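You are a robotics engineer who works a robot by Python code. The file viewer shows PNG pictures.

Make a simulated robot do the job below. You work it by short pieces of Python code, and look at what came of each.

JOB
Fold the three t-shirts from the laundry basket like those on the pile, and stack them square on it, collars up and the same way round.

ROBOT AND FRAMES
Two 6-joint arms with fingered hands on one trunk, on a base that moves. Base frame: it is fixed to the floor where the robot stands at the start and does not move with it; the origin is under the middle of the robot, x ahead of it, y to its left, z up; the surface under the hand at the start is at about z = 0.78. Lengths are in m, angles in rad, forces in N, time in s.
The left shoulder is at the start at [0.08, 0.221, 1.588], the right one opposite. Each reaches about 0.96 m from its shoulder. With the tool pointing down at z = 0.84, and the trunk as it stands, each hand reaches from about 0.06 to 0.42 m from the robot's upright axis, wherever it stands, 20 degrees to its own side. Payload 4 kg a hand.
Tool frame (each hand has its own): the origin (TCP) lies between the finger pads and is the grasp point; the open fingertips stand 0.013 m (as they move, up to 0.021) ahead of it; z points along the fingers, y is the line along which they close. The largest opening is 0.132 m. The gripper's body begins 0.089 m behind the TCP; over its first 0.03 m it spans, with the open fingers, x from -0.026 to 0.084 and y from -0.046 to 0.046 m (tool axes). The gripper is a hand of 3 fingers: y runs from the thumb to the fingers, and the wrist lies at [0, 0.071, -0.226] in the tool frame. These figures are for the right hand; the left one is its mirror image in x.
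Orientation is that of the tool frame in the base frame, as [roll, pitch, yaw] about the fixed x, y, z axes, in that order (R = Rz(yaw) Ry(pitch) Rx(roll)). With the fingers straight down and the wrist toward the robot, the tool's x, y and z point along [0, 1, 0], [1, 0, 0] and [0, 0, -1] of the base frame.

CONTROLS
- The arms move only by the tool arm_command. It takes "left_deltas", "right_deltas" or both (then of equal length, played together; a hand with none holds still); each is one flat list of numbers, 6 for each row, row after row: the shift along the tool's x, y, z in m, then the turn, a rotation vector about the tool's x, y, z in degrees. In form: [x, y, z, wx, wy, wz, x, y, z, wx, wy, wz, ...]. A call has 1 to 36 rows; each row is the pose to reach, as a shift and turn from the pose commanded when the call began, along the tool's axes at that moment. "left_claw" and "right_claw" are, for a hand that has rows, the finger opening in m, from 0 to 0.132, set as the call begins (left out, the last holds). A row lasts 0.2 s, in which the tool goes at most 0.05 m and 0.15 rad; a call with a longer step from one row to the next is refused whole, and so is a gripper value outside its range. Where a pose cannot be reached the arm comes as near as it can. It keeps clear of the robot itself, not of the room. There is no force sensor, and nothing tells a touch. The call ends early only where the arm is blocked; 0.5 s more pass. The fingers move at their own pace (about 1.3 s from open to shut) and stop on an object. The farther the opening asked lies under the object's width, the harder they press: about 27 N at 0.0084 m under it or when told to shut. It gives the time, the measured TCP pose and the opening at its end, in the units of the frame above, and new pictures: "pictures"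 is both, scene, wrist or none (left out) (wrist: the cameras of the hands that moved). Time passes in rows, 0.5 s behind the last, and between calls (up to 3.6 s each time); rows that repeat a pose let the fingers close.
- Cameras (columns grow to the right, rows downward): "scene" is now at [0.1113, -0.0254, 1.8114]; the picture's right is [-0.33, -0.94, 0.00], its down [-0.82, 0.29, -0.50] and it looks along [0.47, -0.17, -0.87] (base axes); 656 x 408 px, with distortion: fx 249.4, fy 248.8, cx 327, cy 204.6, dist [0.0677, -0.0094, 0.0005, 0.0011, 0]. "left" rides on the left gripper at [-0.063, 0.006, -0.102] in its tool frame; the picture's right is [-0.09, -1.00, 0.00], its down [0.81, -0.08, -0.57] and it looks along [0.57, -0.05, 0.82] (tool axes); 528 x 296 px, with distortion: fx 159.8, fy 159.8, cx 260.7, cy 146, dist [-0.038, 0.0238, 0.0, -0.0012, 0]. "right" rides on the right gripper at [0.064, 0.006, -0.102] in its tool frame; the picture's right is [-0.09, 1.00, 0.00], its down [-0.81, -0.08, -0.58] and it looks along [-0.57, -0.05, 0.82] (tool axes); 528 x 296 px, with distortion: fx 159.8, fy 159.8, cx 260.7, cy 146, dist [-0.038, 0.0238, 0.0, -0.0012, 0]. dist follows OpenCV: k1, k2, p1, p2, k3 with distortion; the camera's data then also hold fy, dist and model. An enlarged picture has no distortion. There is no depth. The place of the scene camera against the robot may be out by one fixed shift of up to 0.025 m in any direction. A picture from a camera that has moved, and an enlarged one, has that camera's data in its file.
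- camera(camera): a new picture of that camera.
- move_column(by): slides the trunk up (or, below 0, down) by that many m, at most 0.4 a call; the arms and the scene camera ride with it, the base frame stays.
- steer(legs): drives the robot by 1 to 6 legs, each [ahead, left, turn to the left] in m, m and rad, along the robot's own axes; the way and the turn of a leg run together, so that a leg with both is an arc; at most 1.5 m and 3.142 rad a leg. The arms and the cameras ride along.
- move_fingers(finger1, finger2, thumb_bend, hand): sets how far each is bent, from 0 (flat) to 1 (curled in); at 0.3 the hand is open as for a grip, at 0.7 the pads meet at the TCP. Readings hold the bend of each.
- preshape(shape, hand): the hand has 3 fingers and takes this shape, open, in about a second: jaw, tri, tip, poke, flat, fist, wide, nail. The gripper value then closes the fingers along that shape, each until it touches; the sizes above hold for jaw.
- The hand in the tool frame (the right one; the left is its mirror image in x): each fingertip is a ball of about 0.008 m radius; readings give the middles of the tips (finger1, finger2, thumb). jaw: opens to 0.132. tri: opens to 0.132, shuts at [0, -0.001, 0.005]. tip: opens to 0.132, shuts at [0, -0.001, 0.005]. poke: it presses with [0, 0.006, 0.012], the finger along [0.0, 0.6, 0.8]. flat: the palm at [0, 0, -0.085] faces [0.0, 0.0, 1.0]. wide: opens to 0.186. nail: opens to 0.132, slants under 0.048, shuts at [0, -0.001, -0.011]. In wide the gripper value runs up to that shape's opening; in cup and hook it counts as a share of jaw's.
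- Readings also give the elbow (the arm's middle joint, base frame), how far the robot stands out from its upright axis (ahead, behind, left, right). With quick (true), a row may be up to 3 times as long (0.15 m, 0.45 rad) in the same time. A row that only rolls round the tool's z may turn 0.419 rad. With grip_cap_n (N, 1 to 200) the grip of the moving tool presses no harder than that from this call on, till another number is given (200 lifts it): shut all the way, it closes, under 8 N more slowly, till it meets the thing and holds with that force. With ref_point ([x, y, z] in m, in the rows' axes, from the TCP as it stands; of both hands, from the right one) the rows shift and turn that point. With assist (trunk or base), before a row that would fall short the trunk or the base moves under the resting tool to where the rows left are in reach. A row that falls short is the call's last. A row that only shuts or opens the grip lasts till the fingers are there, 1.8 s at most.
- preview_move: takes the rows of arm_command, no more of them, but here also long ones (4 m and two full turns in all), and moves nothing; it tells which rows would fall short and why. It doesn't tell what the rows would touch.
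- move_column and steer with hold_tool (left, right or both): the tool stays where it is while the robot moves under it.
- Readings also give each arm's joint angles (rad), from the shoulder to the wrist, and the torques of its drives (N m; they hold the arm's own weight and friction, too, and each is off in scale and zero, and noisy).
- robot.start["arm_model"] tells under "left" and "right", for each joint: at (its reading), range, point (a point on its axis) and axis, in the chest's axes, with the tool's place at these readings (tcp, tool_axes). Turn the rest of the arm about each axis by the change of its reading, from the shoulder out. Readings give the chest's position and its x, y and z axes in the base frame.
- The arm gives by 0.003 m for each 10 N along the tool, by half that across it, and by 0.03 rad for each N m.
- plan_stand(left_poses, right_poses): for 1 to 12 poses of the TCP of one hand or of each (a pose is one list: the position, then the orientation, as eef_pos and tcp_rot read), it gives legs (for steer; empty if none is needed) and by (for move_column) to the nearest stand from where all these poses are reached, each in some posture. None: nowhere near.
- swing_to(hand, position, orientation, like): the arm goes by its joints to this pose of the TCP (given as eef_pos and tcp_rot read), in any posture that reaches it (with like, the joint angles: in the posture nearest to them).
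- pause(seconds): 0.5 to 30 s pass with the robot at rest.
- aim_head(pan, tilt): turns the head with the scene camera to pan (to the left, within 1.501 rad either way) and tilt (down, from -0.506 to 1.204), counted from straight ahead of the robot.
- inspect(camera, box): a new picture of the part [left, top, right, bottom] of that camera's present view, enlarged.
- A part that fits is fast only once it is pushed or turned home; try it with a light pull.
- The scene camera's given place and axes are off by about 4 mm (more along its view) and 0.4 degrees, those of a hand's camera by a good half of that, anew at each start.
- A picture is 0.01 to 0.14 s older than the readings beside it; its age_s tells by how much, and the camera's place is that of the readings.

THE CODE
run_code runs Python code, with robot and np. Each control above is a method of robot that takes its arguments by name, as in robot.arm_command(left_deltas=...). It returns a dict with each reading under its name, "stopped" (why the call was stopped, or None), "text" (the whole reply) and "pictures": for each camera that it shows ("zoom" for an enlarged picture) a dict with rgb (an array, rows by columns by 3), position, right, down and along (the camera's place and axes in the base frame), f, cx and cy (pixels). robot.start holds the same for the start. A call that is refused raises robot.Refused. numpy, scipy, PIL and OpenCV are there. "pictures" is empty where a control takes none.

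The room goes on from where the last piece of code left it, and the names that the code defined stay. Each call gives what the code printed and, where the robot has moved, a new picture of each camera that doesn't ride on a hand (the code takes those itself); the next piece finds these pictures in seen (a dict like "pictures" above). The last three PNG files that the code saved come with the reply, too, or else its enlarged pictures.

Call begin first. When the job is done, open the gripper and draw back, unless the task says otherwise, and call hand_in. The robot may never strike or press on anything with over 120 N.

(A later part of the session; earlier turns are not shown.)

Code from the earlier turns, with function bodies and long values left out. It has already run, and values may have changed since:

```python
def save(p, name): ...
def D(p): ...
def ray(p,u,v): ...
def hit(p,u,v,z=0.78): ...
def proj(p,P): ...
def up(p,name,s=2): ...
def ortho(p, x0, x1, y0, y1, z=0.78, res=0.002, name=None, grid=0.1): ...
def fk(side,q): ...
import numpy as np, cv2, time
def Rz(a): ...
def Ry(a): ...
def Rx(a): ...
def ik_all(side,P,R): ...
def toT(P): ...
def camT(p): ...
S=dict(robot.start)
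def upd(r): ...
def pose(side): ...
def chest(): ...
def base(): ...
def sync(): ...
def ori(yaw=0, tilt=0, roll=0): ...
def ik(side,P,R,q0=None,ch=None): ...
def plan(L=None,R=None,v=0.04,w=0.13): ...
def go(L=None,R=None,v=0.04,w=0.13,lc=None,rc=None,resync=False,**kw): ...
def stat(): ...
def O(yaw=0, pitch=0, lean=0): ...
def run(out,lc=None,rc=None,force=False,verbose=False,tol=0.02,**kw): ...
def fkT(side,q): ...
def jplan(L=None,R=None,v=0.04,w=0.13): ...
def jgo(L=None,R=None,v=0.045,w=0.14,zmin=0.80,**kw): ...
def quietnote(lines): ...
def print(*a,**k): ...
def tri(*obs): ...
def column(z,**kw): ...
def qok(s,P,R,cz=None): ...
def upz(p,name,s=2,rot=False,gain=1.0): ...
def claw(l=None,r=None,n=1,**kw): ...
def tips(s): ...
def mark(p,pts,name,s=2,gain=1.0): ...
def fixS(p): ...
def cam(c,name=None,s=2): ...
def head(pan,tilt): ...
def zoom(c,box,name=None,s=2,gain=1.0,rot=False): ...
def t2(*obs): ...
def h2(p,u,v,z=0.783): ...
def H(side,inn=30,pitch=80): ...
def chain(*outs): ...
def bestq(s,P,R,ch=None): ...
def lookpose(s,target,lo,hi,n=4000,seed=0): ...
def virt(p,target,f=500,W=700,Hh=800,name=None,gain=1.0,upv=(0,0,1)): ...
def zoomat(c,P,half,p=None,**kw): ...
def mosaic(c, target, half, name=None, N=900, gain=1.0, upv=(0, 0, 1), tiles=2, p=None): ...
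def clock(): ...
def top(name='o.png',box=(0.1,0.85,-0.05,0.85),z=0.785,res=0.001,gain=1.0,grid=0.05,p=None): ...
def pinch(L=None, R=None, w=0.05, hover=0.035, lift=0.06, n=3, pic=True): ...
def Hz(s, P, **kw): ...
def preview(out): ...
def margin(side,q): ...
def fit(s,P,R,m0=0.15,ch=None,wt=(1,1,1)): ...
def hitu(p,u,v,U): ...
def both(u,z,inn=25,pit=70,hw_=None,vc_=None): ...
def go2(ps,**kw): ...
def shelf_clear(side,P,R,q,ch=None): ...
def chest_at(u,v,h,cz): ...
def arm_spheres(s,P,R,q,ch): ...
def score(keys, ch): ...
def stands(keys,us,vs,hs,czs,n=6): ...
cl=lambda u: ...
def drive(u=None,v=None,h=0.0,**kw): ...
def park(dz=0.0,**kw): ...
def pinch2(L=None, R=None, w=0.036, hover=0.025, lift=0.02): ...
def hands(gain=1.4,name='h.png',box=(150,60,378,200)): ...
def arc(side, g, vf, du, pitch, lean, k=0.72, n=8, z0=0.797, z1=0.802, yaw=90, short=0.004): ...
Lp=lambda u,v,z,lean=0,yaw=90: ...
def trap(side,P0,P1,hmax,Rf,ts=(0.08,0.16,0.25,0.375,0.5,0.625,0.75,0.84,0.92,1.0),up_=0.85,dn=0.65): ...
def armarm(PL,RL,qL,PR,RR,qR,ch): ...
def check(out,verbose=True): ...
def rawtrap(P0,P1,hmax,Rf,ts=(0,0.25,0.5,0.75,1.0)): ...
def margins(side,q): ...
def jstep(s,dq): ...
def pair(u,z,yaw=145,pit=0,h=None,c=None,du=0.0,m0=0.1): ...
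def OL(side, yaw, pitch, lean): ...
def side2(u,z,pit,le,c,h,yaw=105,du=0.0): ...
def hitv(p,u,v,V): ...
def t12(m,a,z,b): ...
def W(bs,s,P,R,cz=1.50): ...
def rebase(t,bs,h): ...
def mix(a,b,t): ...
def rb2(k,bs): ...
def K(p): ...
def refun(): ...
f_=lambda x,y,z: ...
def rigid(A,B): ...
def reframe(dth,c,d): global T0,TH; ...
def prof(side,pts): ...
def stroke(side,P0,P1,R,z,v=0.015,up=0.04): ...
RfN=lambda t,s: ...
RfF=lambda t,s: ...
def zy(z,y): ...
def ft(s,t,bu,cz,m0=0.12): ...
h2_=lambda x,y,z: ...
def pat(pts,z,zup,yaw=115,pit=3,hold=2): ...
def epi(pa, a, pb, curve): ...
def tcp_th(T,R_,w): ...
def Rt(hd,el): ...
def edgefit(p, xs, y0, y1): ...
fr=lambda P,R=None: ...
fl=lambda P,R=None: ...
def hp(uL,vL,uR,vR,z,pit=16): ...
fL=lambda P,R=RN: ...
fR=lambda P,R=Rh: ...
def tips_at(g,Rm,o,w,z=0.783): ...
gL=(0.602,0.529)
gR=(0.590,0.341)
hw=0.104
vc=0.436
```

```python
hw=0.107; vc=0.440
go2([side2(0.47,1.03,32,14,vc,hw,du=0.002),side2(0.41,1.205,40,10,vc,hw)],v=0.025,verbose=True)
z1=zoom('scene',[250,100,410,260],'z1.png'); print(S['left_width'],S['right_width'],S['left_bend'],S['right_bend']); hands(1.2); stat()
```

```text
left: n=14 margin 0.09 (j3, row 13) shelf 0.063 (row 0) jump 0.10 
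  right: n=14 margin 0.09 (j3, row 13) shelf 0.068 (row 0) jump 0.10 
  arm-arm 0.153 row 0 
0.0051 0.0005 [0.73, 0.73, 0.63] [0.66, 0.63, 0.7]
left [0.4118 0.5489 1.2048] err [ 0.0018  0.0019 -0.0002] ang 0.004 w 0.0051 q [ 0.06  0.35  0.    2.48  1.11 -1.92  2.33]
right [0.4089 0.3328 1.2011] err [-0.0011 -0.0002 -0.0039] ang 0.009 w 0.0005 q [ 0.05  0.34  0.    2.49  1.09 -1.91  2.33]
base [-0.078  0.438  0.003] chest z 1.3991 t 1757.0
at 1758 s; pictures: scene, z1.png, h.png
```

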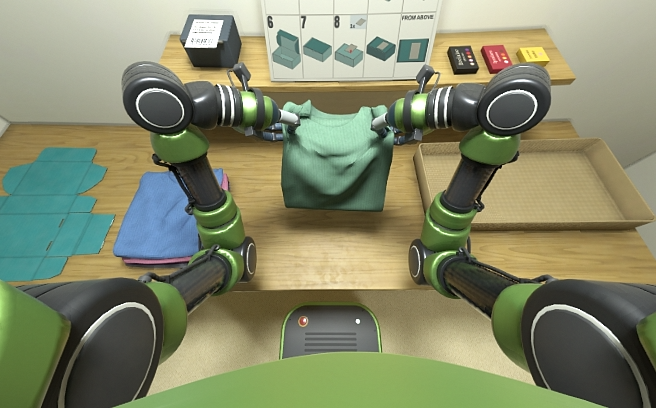

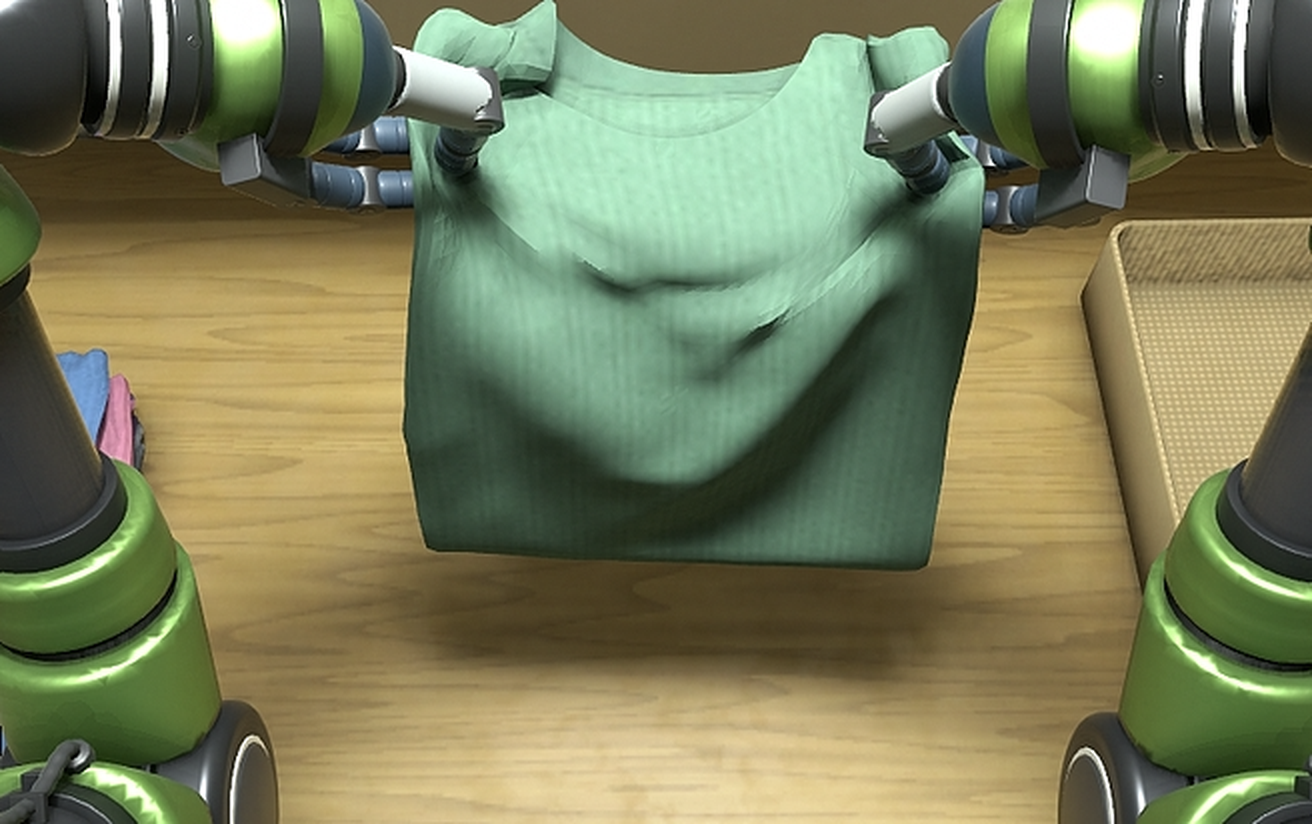

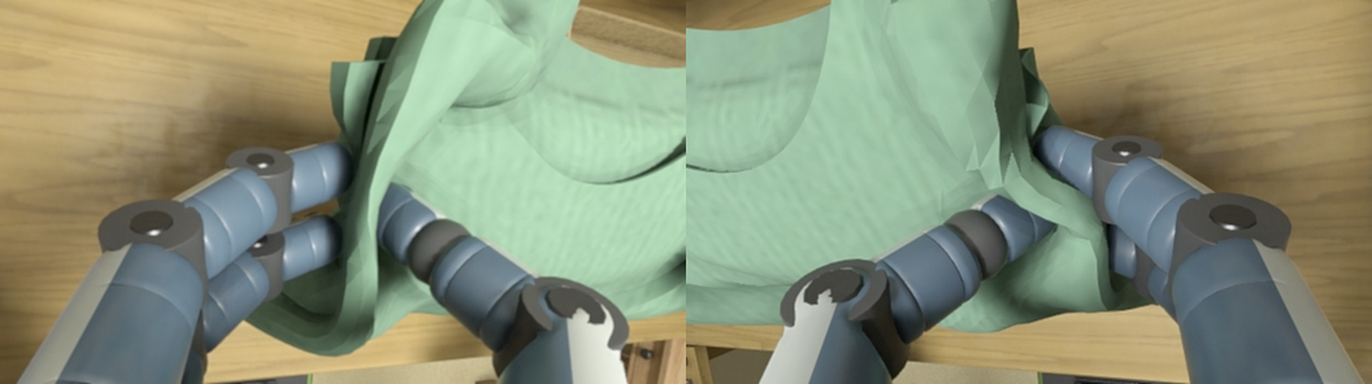

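```python
drive(-0.24,0.85,0); stat()
print(S['left_width'],S['right_width'],S['left_bend'],S['right_bend'])
zt=top(gain=1.0,box=(0.10,0.68,0.72,1.20),z=0.80,res=0.0006)
```

```text
left [0.2371 0.9704 1.2058] err [0. 0. 0.] ang 0.0 w 0.0051 q [ 0.06  0.35  0.    2.48  1.11 -1.92  2.33]
right [0.2397 0.7544 1.2006] err [0. 0. 0.] ang 0.0 w 0.0005 q [ 0.05  0.34  0.    2.49  1.09 -1.91  2.33]
base [-0.248  0.849  0.016] chest z 1.3986 t 1761.3
0.0051 0.0005 [0.73, 0.73, 0.63] [0.66, 0.63, 0.7]
at 1762 s; pictures: scene, o.png
```

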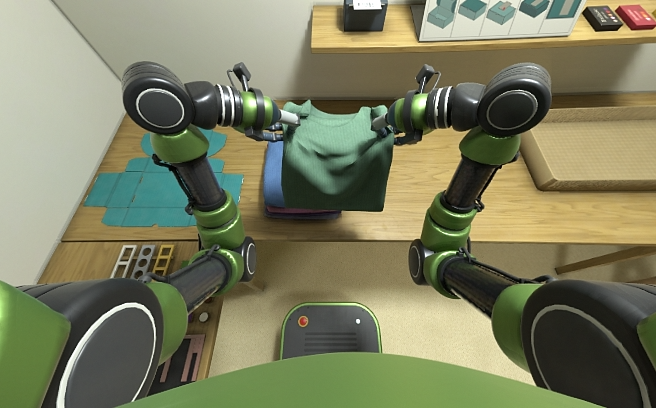

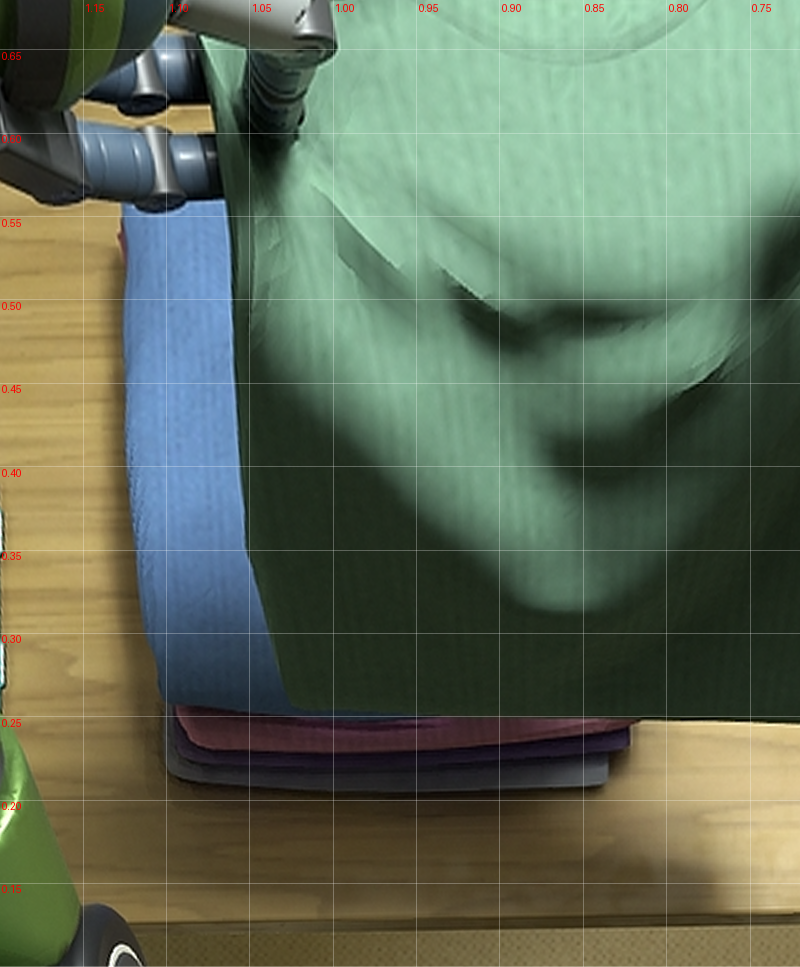

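```python
p=cam('scene')
z1=zoom('scene',[245,160,365,240],'z1.png',gain=1.8)
```

```text
at 1762 s; pictures: z1.png
```

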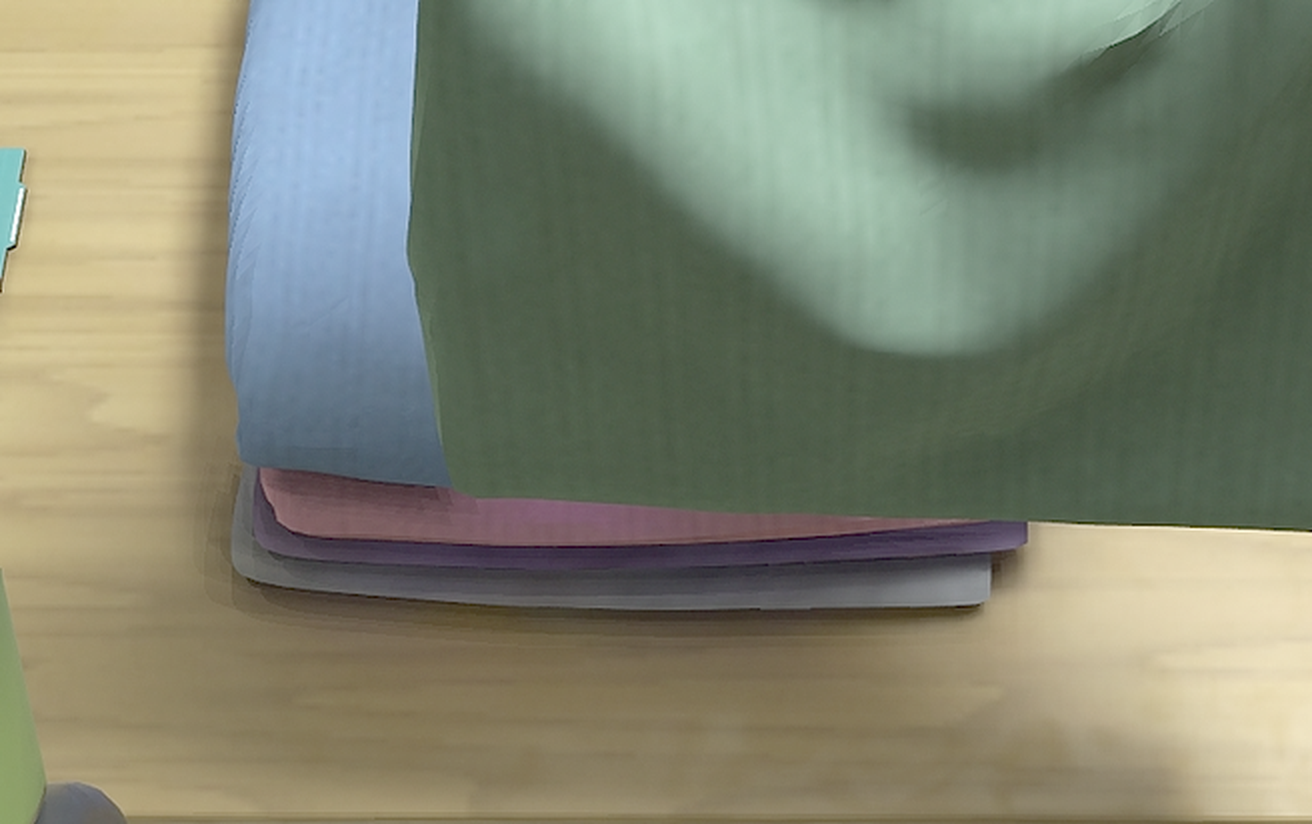

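```python
h2_=lambda x,y,z:hit(z1,x/2,y/2,z).round(3)
print('grey',h2_(234,572,0.787),h2_(640,608,0.785),h2_(990,600,0.787)); print('purple',h2_(254,545,0.802),h2_(600,568,0.80),h2_(1026,544,0.802)); print('pink',h2_(272,520,0.822),h2_(560,545,0.815)); print('blue',h2_(240,458,0.85),h2_(226,340,0.85))
E=edgefit(p,[100,130,270,300,340,380,520,560,600,640],232,252); print(E.round(3)); print(np.polyfit(E[:,1],E[:,0],1))
print('green bottom',[ (z,h2_(450,492,z),hit(p,383,211,z).round(3)) for z in (0.925,0.94)])
```

```text
grey [0.222 1.102 0.787] [0.212 0.958 0.785] [0.216 0.835 0.787]
purple [0.226 1.092 0.802] [0.22  0.971 0.8  ] [0.231 0.823 0.802]
pink [0.226 1.082 0.822] [0.222 0.984 0.815]
blue [0.235 1.088 0.85 ] [0.281 1.099 0.85 ]
[[ 0.127  1.637  0.78 ]
 [ 0.129  1.542  0.78 ]
 [ 0.136  1.071  0.78 ]
 [ 0.138  0.967  0.78 ]
 [ 0.141  0.826  0.78 ]
 [ 0.142  0.687  0.78 ]
 [ 0.149  0.22   0.78 ]
 [ 0.151  0.095  0.78 ]
 [ 0.153 -0.026  0.78 ]
 [ 0.155 -0.144  0.78 ]]
[-0.01535313  0.1525651 ]
green bottom [(0.925, array([0.188, 1.002, 0.925]), array([0.183, 0.702, 0.925])), (0.94, array([0.18 , 0.999, 0.94 ]), array([0.176, 0.705, 0.94 ]))]
at 1762 s; pictures: none, as the robot has not moved
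```

```python
zA=zoom('scene',[265,150,405,238],'z0.png',gain=1.6); PA=[pose(s)[0].copy() for s in('left','right')]
hw=0.110
go2([side2(0.285,1.205,40,10,0.962,hw,du=0.0)],v=0.02,verbose=True)
upd(robot.pause(seconds=1.0))
zB=zoom('scene',[225,140,365,228],'z1.png',gain=1.6); PB=[pose(s)[0].copy() for s in('left','right')]; print(np.round(PA,3),np.round(PB,3)); print(S['left_width'],S['right_width'])
```

```text
left: n=6 margin 0.10 (j3, row 0) shelf 0.356 (row 5) jump 0.05 
  right: n=6 margin 0.09 (j3, row 0) shelf 0.336 (row 5) jump 0.09 
  arm-arm 0.154 row 5 
[[0.237 0.97  1.206]
 [0.24  0.754 1.201]] [[0.287 1.074 1.206]
 [0.283 0.853 1.206]]
0.0051 0.0001
at 1765 s; pictures: scene, z0.png, z1.png
```

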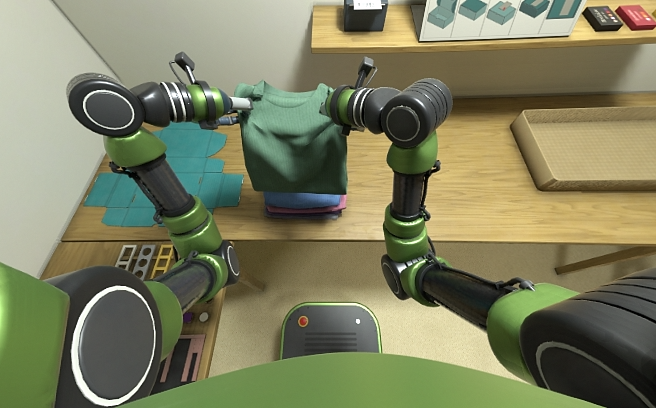

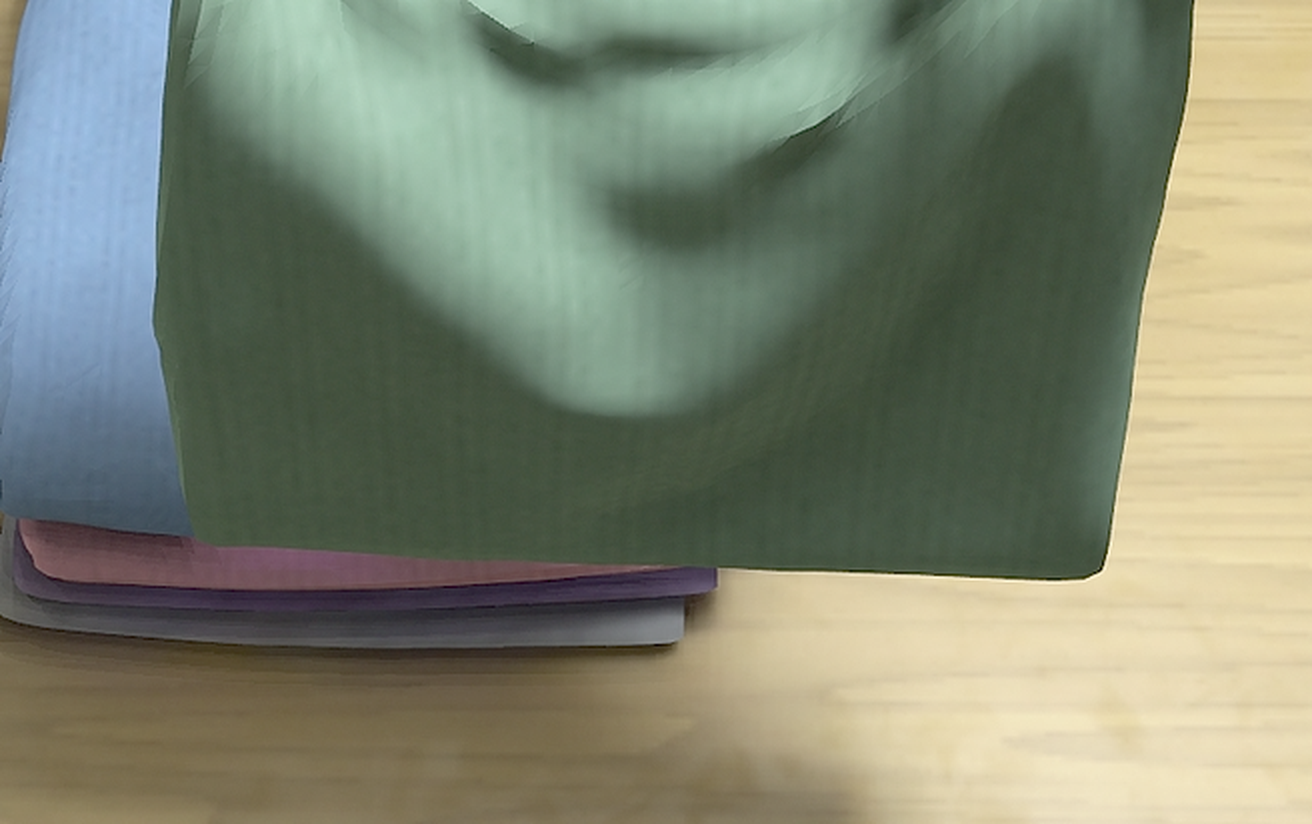

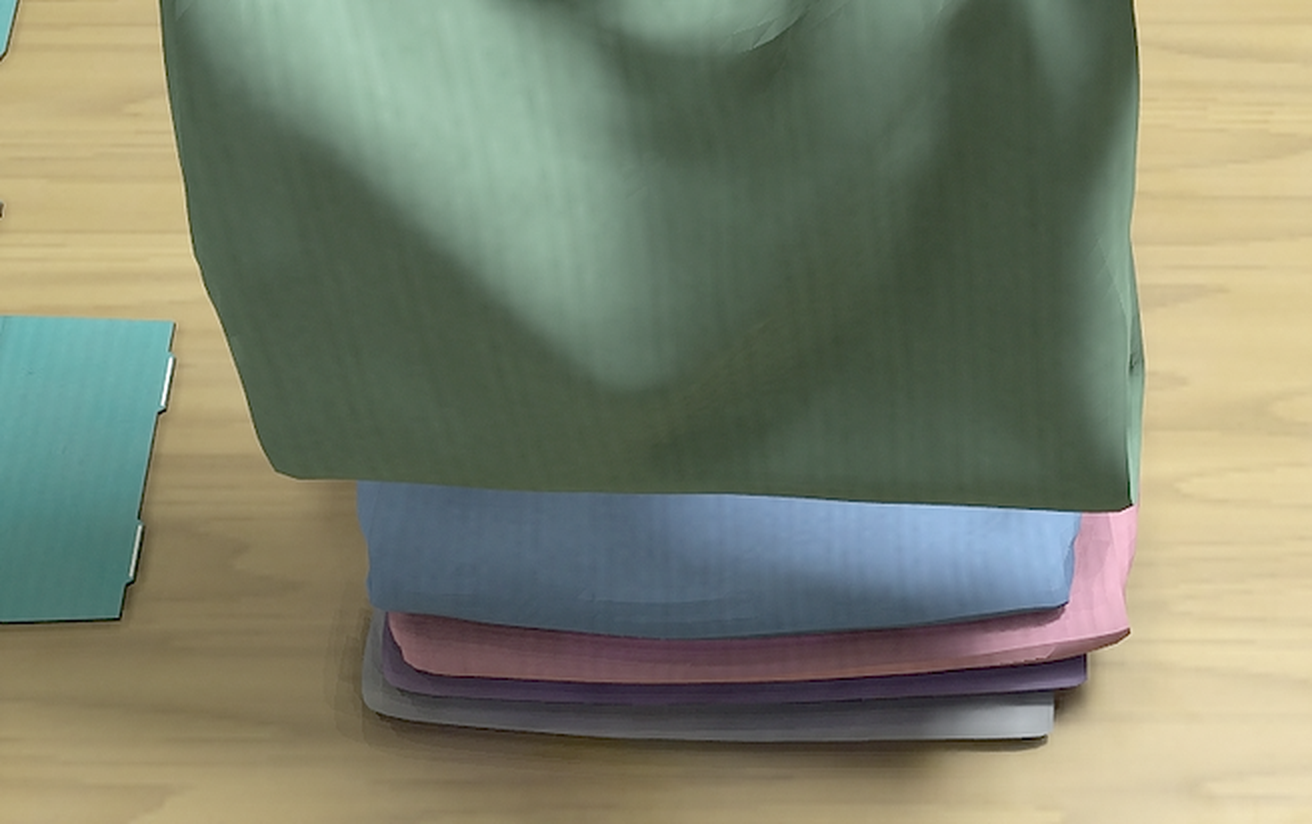

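```python
d=(np.mean(PB,0)-np.mean(PA,0)); print(d)
def tri2(c1,r1,c2,r2):
    A=np.zeros((3,3)); b=np.zeros(3)
    for c,r in((c1,r1),(c2,r2)):
        r=r/np.linalg.norm(r); M=np.eye(3)-np.outer(r,r); A+=M; b+=M@c
    X=np.linalg.solve(A,b); return X.round(3), round(float(np.linalg.norm(np.cross(X-c1,r1/np.linalg.norm(r1)))),4)
for a,b_ in (((196,541),(276,472)),((1102,572),(1132,508))):
    print(tri2(zA['position']+d,ray(zA,a[0]/2,a[1]/2),zB['position'],ray(zB,b_[0]/2,b_[1]/2)))
h2_=lambda x,y,z:hit(zB,x/2,y/2,z).round(3)
for z in (0.94,0.96,0.98): print(z,h2_(276,472,z),h2_(1132,508,z))
print('blue',h2_(370,603,0.85),h2_(1067,603,0.85),'pink',h2_(1130,635,0.825), 'purple',h2_(385,680,0.802),h2_(1086,680,0.802))
```

```text
[0.04642418 0.10088894 0.0028    ]
(array([0.218, 1.092, 0.968]), 0.004)
(array([0.196, 0.82 , 0.999]), 0.0014)
0.94 [0.239 1.1   0.94 ] [0.23  0.814 0.94 ]
0.96 [0.227 1.093 0.96 ] [0.219 0.816 0.96 ]
0.98 [0.216 1.086 0.98 ] [0.208 0.817 0.98 ]
blue [0.235 1.088 0.85 ] [0.24  0.832 0.85 ] pink [0.24  0.807 0.825] purple [0.226 1.092 0.802] [0.232 0.822 0.802]
at 1765 s; pictures: none, as the robot has not moved
```

```python
go2([side2(0.300,1.16,37,10,0.970,hw,du=-0.003),side2(0.300,1.125,35,10,0.970,hw,du=-0.003)],v=0.015,verbose=True)
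z1=zoom('scene',[225,140,365,228],'z1.png',gain=1.6); stat()
```

```text
left: n=7 margin 0.18 (j3, row 0) shelf 0.343 (row 6) jump 0.03 
  right: n=7 margin 0.17 (j3, row 0) shelf 0.307 (row 6) jump 0.03 
  arm-arm 0.154 row 0 
left [0.297  1.0795 1.1254] err [ 0.     -0.0005  0.0004] ang 0.008 w 0.0051 q [ 0.31  0.2   0.    2.28  1.09 -1.77  1.89]
right [0.3009 0.8607 1.1258] err [-0.0021  0.0007  0.0008] ang 0.002 w 0.0001 q [-0.34  0.2   0.    2.29  0.56 -1.47  2.17]
base [-0.248  0.849  0.016] chest z 1.3986 t 1767.2
at 1768 s; pictures: scene, z1.png
```

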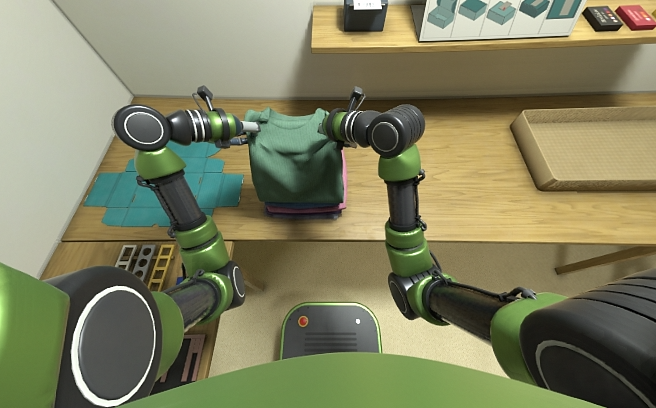

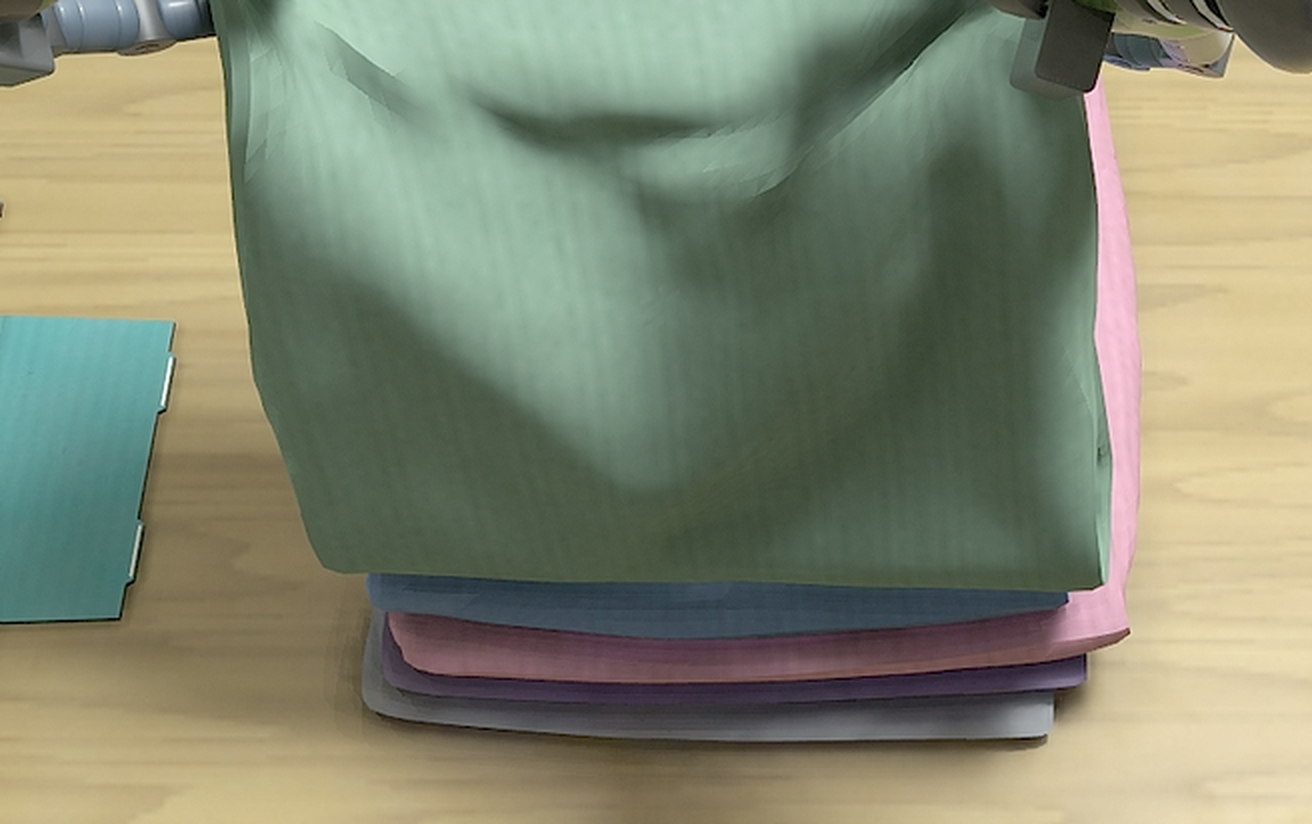

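```python
h2_=lambda x,y,z:hit(z1,x/2,y/2,z).round(3)
for z in (0.875,0.89,0.90): print(z,h2_(326,568,z),h2_(1104,585,z))
go2([side2(0.306,1.098,33,11,0.970,hw,du=-0.004)],v=0.012)
z1=zoom('scene',[225,140,365,228],'z1.png',gain=1.6)
```

```text
0.875 [0.236 1.098 0.875] [0.235 0.82  0.875]
0.89 [0.229 1.094 0.89 ] [0.227 0.821 0.89 ]
0.9 [0.223 1.091 0.9  ] [0.222 0.821 0.9  ]
at 1769 s; pictures: scene, z1.png
```

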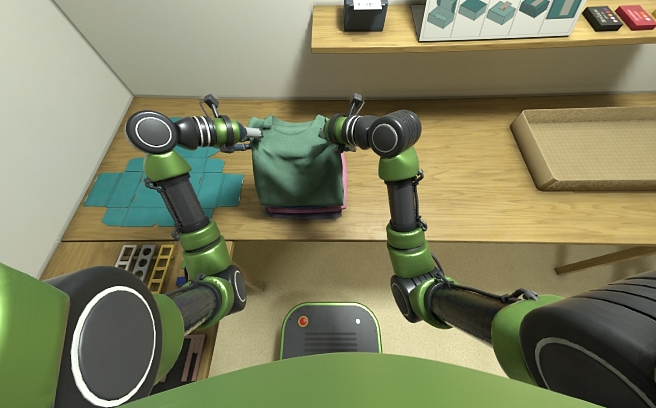

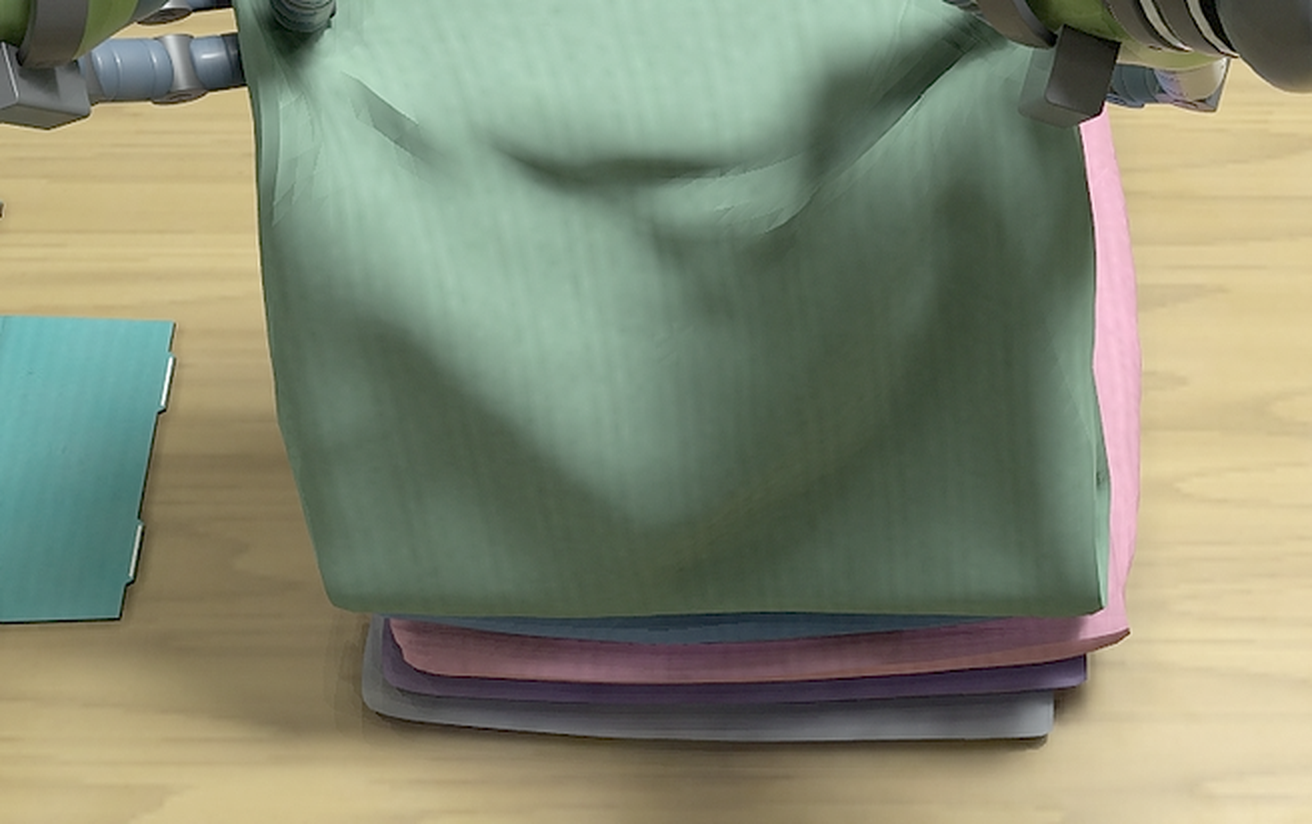

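```python
go2([side2(0.362,1.072,30,12,0.969,hw,du=-0.003),side2(0.428,1.005,28,16,0.968,hw,du=-0.003)],v=0.02,verbose=True)
z1=zoom('scene',[225,140,365,228],'z1.png',gain=1.4)
go2([side2(0.470,0.94,25,22,0.967,hw-0.001,du=-0.003),side2(0.486,0.905,22,28,0.967,hw-0.002,du=-0.003)],v=0.02,verbose=True)
zt=top(gain=1.0,box=(0.15,0.68,0.72,1.20),z=0.875,res=0.0006); stat()
```

```text
left: n=9 margin 0.28 (j5, row 0) shelf 0.229 (row 8) jump 0.08 
  right: n=9 margin 0.41 (j3, row 0) shelf 0.162 (row 8) jump 0.08 
  arm-arm 0.156 row 0 
  left: n=6 margin 0.46 (j5, row 0) shelf 0.168 (row 5) jump 0.22 
  right: n=6 margin 0.81 (j5, row 0) shelf 0.100 (row 5) jump 0.17 
  arm-arm 0.164 row 0 
left [0.483  1.0735 0.9047] err [ 0.     -0.0015 -0.0003] ang 0.007 w 0.0052 q [ 0.26  0.66  0.    0.8   1.28 -1.51  1.22]
right [0.4896 0.8597 0.9059] err [0.0006 0.0007 0.0009] ang 0.005 w 0.0001 q [-0.09  0.56  0.    0.98  1.26 -1.16  1.41]
base [-0.248  0.849  0.016] chest z 1.3992 t 1774.6
at 1775 s; pictures: scene, z1.png, o.png
```

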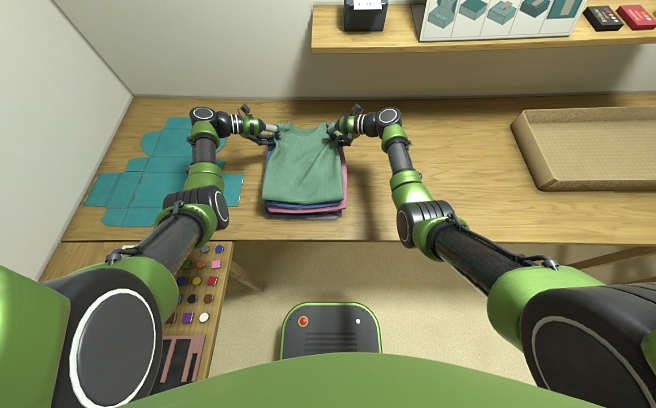

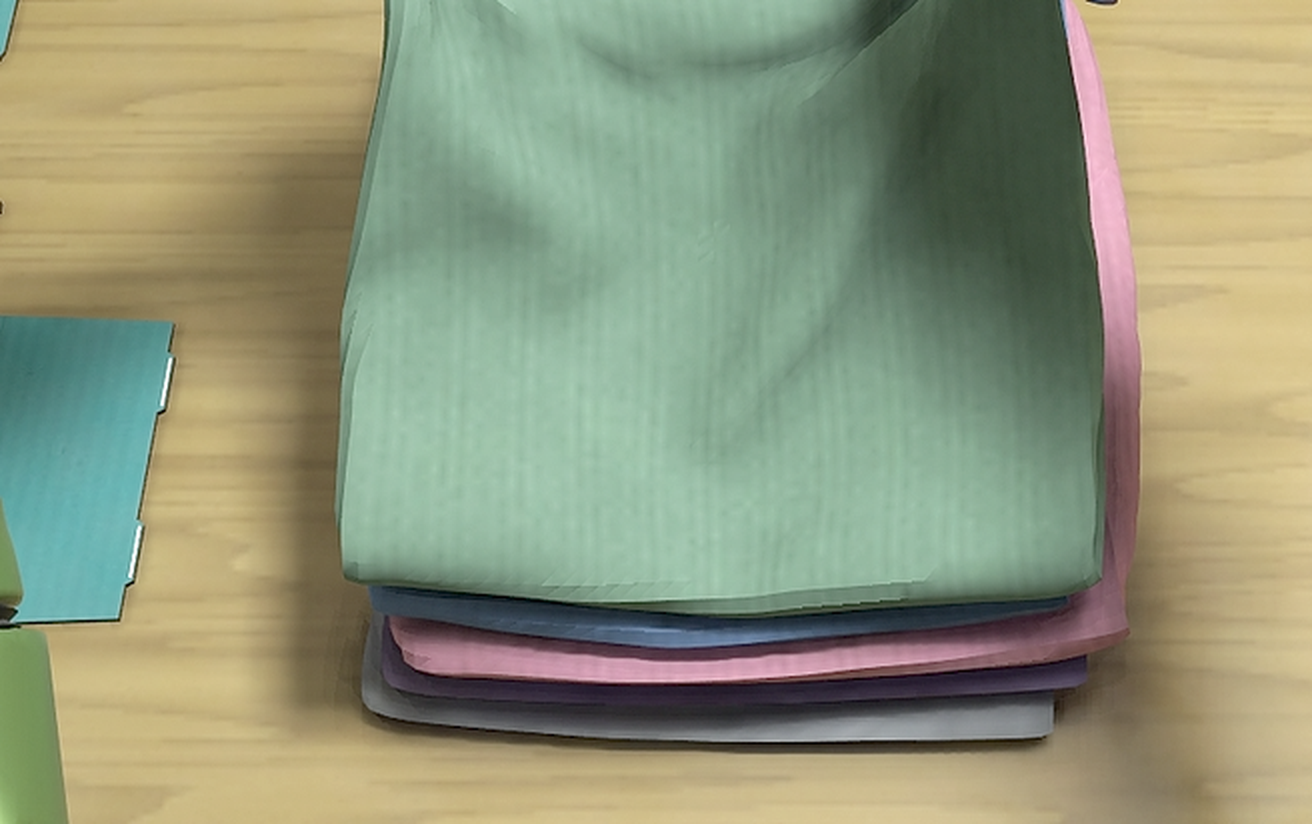

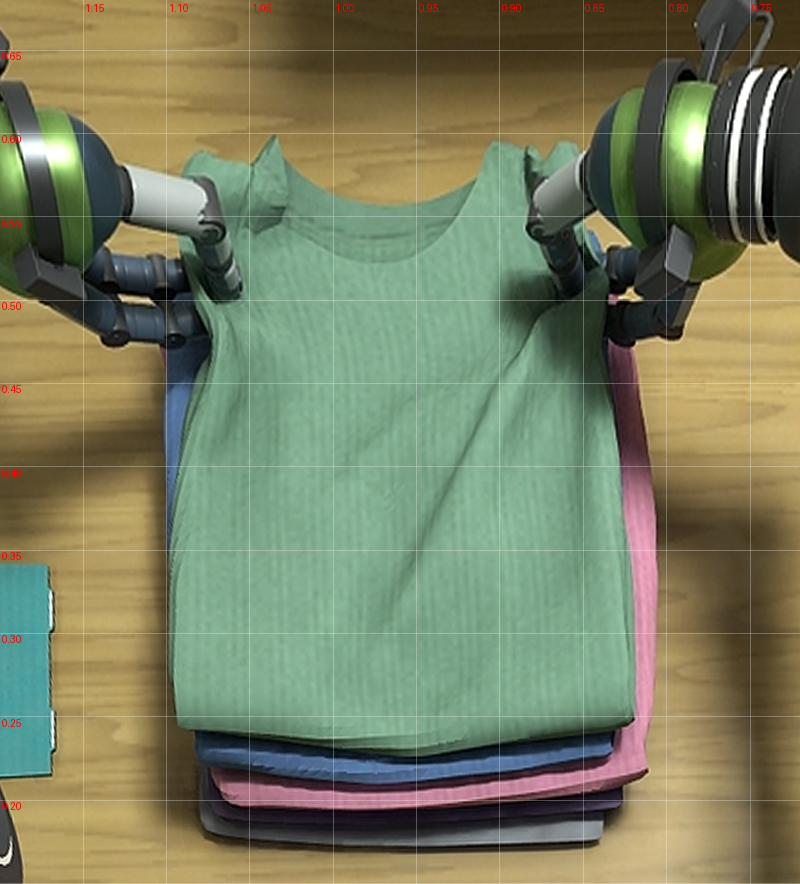

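```python
go2([side2(0.485,0.889,20,32,0.966,hw-0.003,du=-0.003)],v=0.01)
claw(0.042,0.042,n=4); print(S['left_width'],S['right_width'])
hands(1.2)
go2([side2(0.485,0.896,22,32,0.966,hw+0.05)],v=[0.012],verbose=True)
z1=zoom('scene',[235,105,375,225],'z1.png',gain=1.1)
```

```text
0.0426 0.0436
  left: n=5 margin 0.37 (j3, row 4) shelf 0.185 (row 0) jump 0.02 
  right: n=5 margin 0.74 (j5, row 4) shelf 0.082 (row 0) jump 0.02 
  arm-arm 0.197 row 0
at 1780 s; pictures: scene, h.png, z1.png
```

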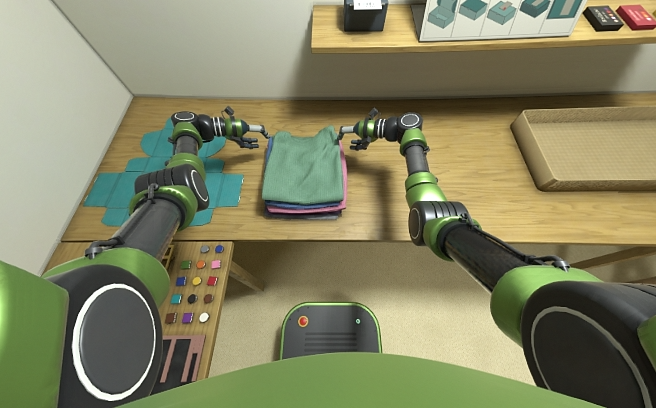

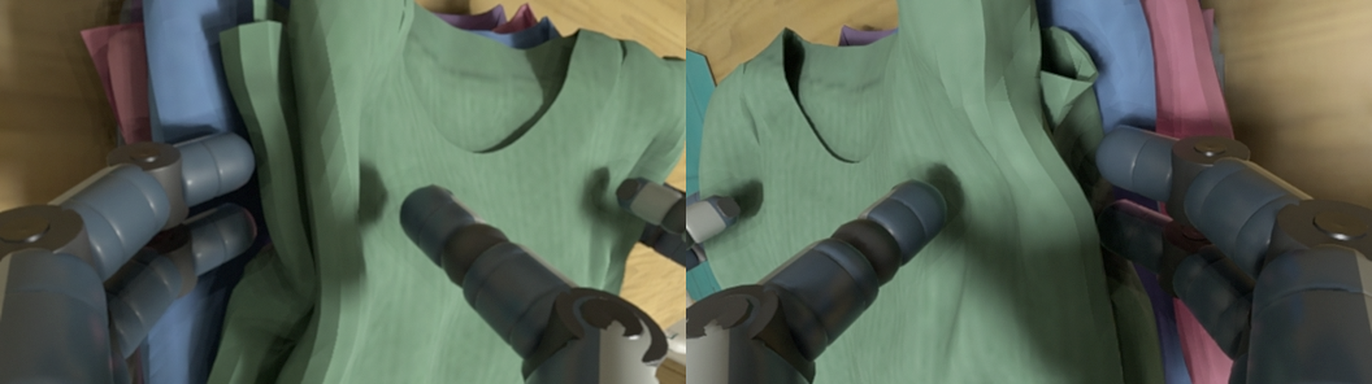

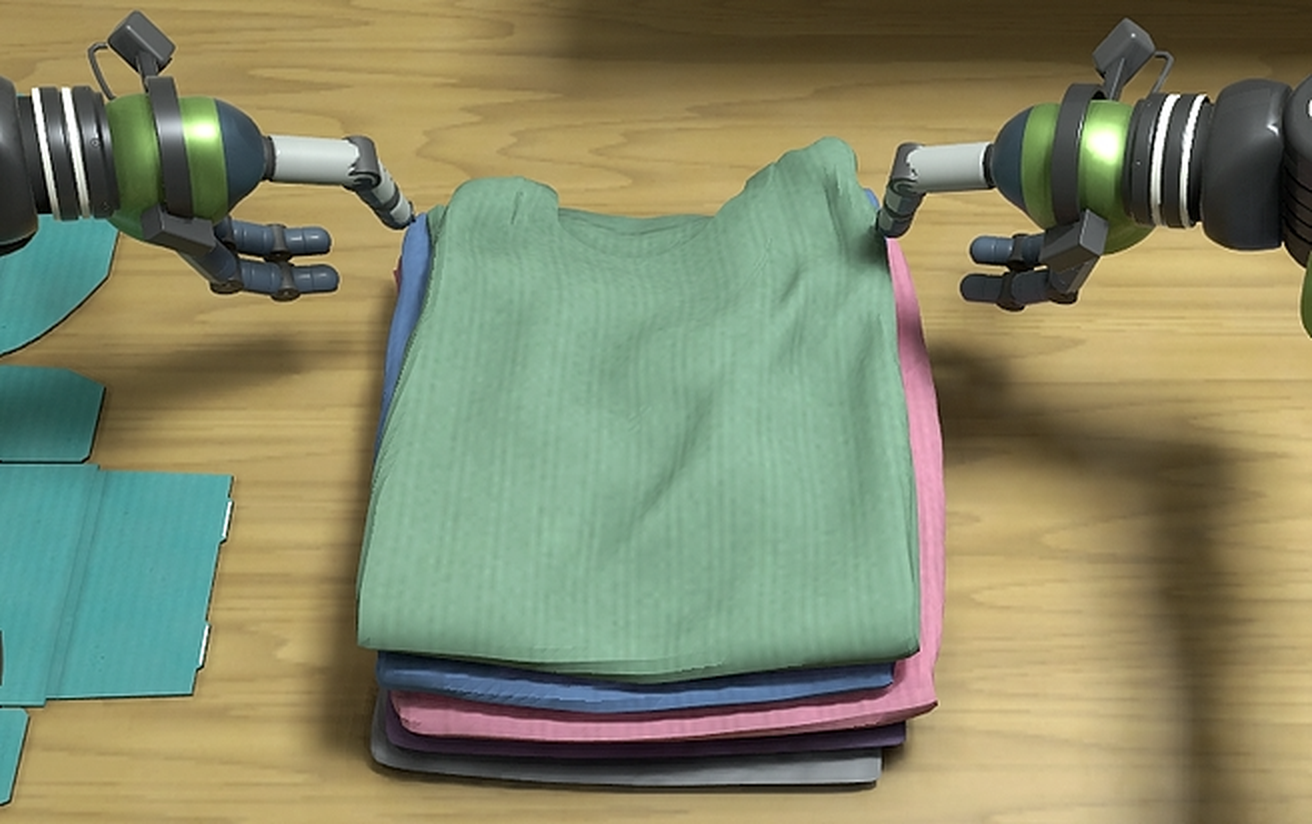

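```python
go2([side2(0.47,0.96,30,25,0.966,hw+0.11),side2(0.36,1.03,40,10,0.92,0.30)],v=[0.03,0.048],verbose=True)
PILEZ=0.915
drive(-0.14,0.85,0); p=head(0,1.1)
zt=top(gain=1.0,box=(0.15,0.68,0.72,1.20),z=0.885,res=0.0006)
jgo(R=fit('right',[0.42,0.66,0.94],O(-140,10,25)),rc=0.13)
go(R=fit('right',[0.45,0.65,0.89],O(-150,0,38)),v=0.02)
m=mosaic('right',[0.40,0.84,0.85],0.22,'m1.png',N=1100,gain=1.3,tiles=2); stat()
```

```text
left: n=7 margin 0.29 (j5, row 6) shelf 0.212 (row 0) jump 0.28 
  right: n=7 margin 0.49 (j5, row 6) shelf 0.126 (row 1) jump 0.21 
  arm-arm 0.319 row 0 
left [0.4752 1.2087 1.0318] err [ 0.001  -0.0003  0.0012] ang 0.0 w 0.0426 q [ 0.56  0.28  0.    1.79  1.2  -1.72  1.37]
right [0.451  0.6494 0.8892] err [ 0.001  -0.0006 -0.0008] ang 0.005 w 0.1305 q [ 0.32  0.25  0.    1.44  1.1  -1.31  2.44]
base [-0.144  0.85   0.002] chest z 1.4009 t 1789.3
at 1789 s; pictures: scene, o.png, m1.png
```

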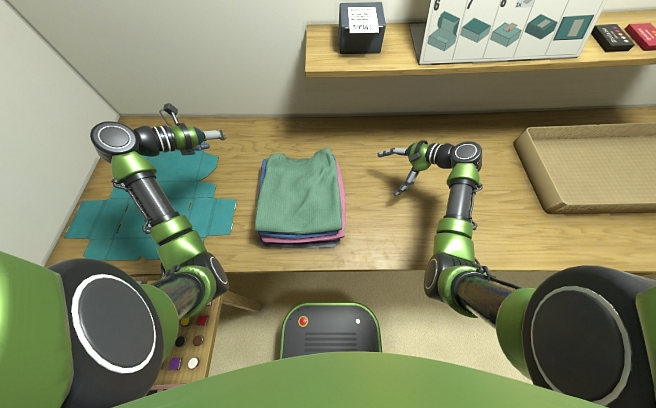

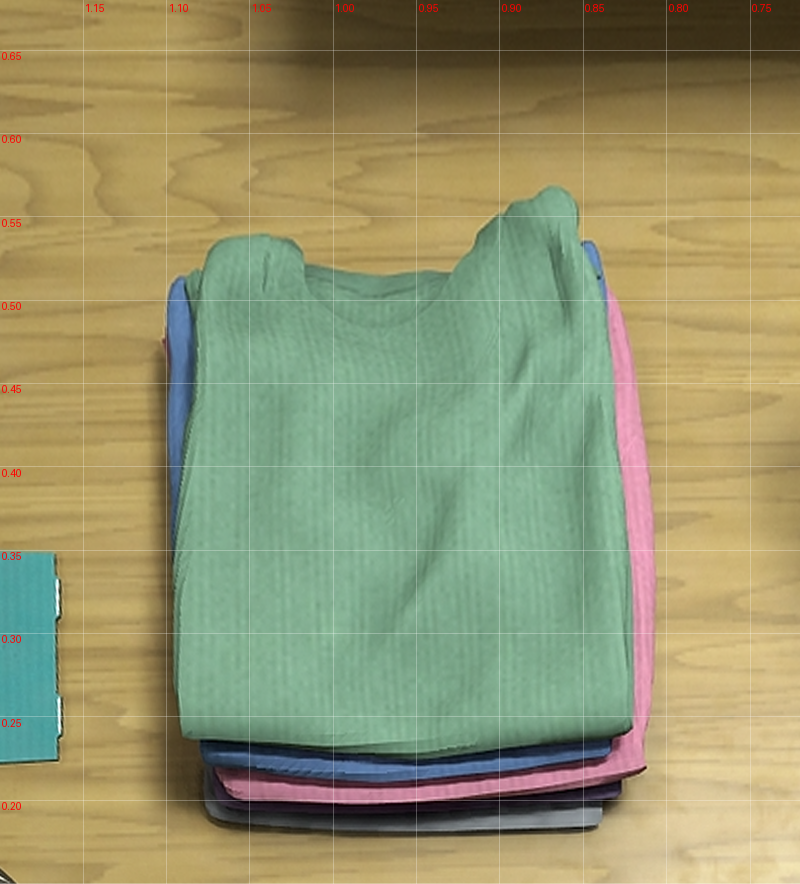

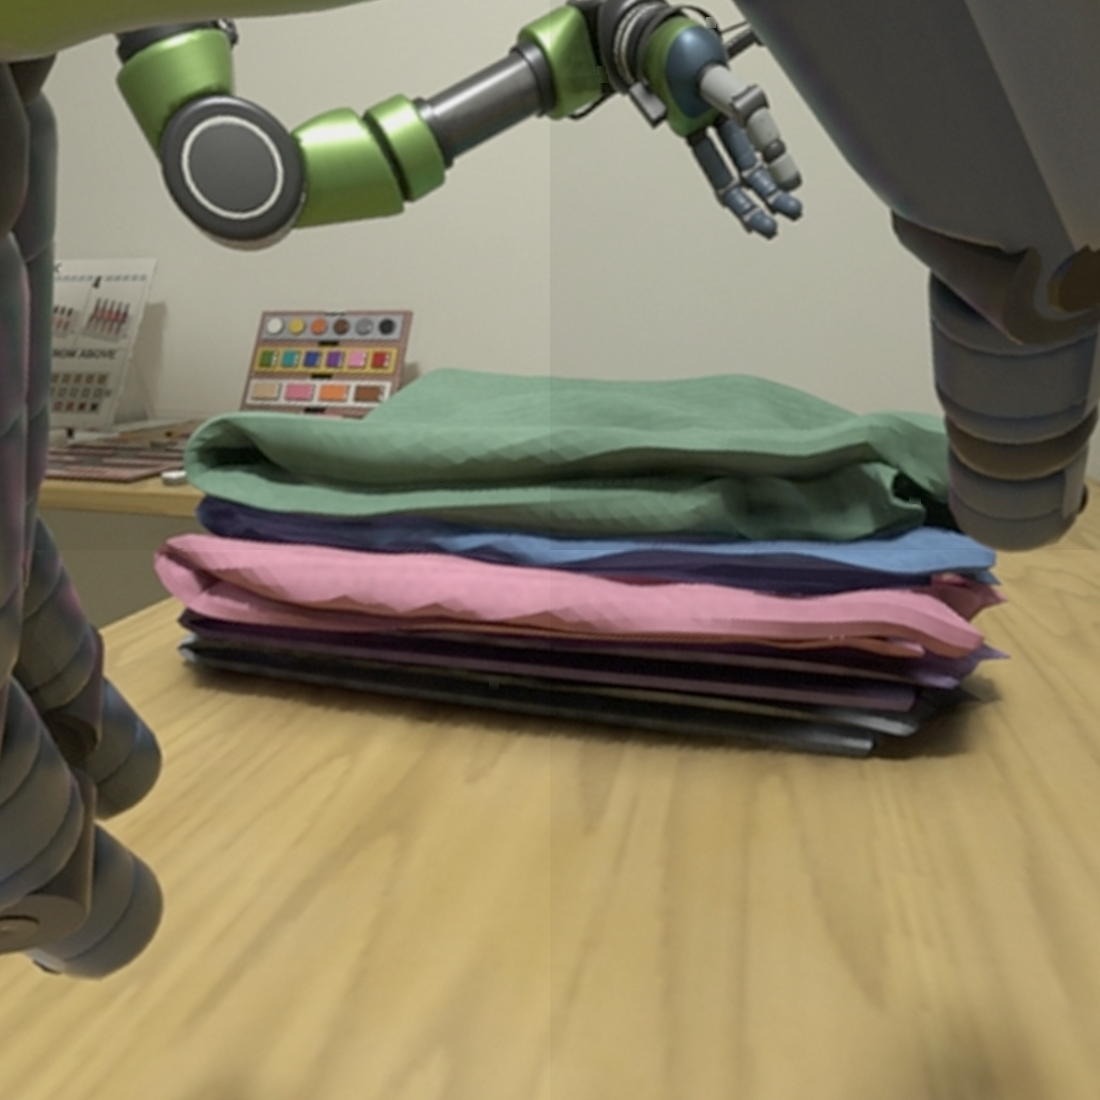

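```python
for nm,uv,V in (('green loop top',(225,415),0.825),('green loop bottom',(225,500),0.825),('hump near',(440,370),1.0),('hump far',(730,377),0.98),('right edge mid',(560,430),0.835),('right shoulder',(890,415),0.85),('green bottom mid',(600,535),0.83),('pink top',(450,560),0.81),('purple',(450,650),0.825),('table',(450,700),0.835)): print(nm,hitv(m,*uv,V))
go(R=fit('right',[0.56,0.70,0.92],O(-150,10,38)),v=0.03,verbose=True)
m2=mosaic('right',[0.50,0.90,0.86],0.17,'m1.png',N=1000,gain=1.3,tiles=2)
```

```text
green loop top [0.267 0.825 0.902]
green loop bottom [0.263 0.825 0.866]
hump near [0.29  1.    0.912]
hump far [0.46  0.98  0.911]
right edge mid [0.405 0.835 0.899]
right shoulder [0.522 0.85  0.906]
green bottom mid [0.422 0.83  0.86 ]
pink top [0.369 0.81  0.852]
purple [0.362 0.825 0.809]
table [0.357 0.835 0.781]
  right: n=5 margin 0.57 (j6, row 0) shelf 0.093 (row 4) jump 0.06 
  arm-arm 0.369 row 4
at 1791 s; pictures: scene, m1.png
```

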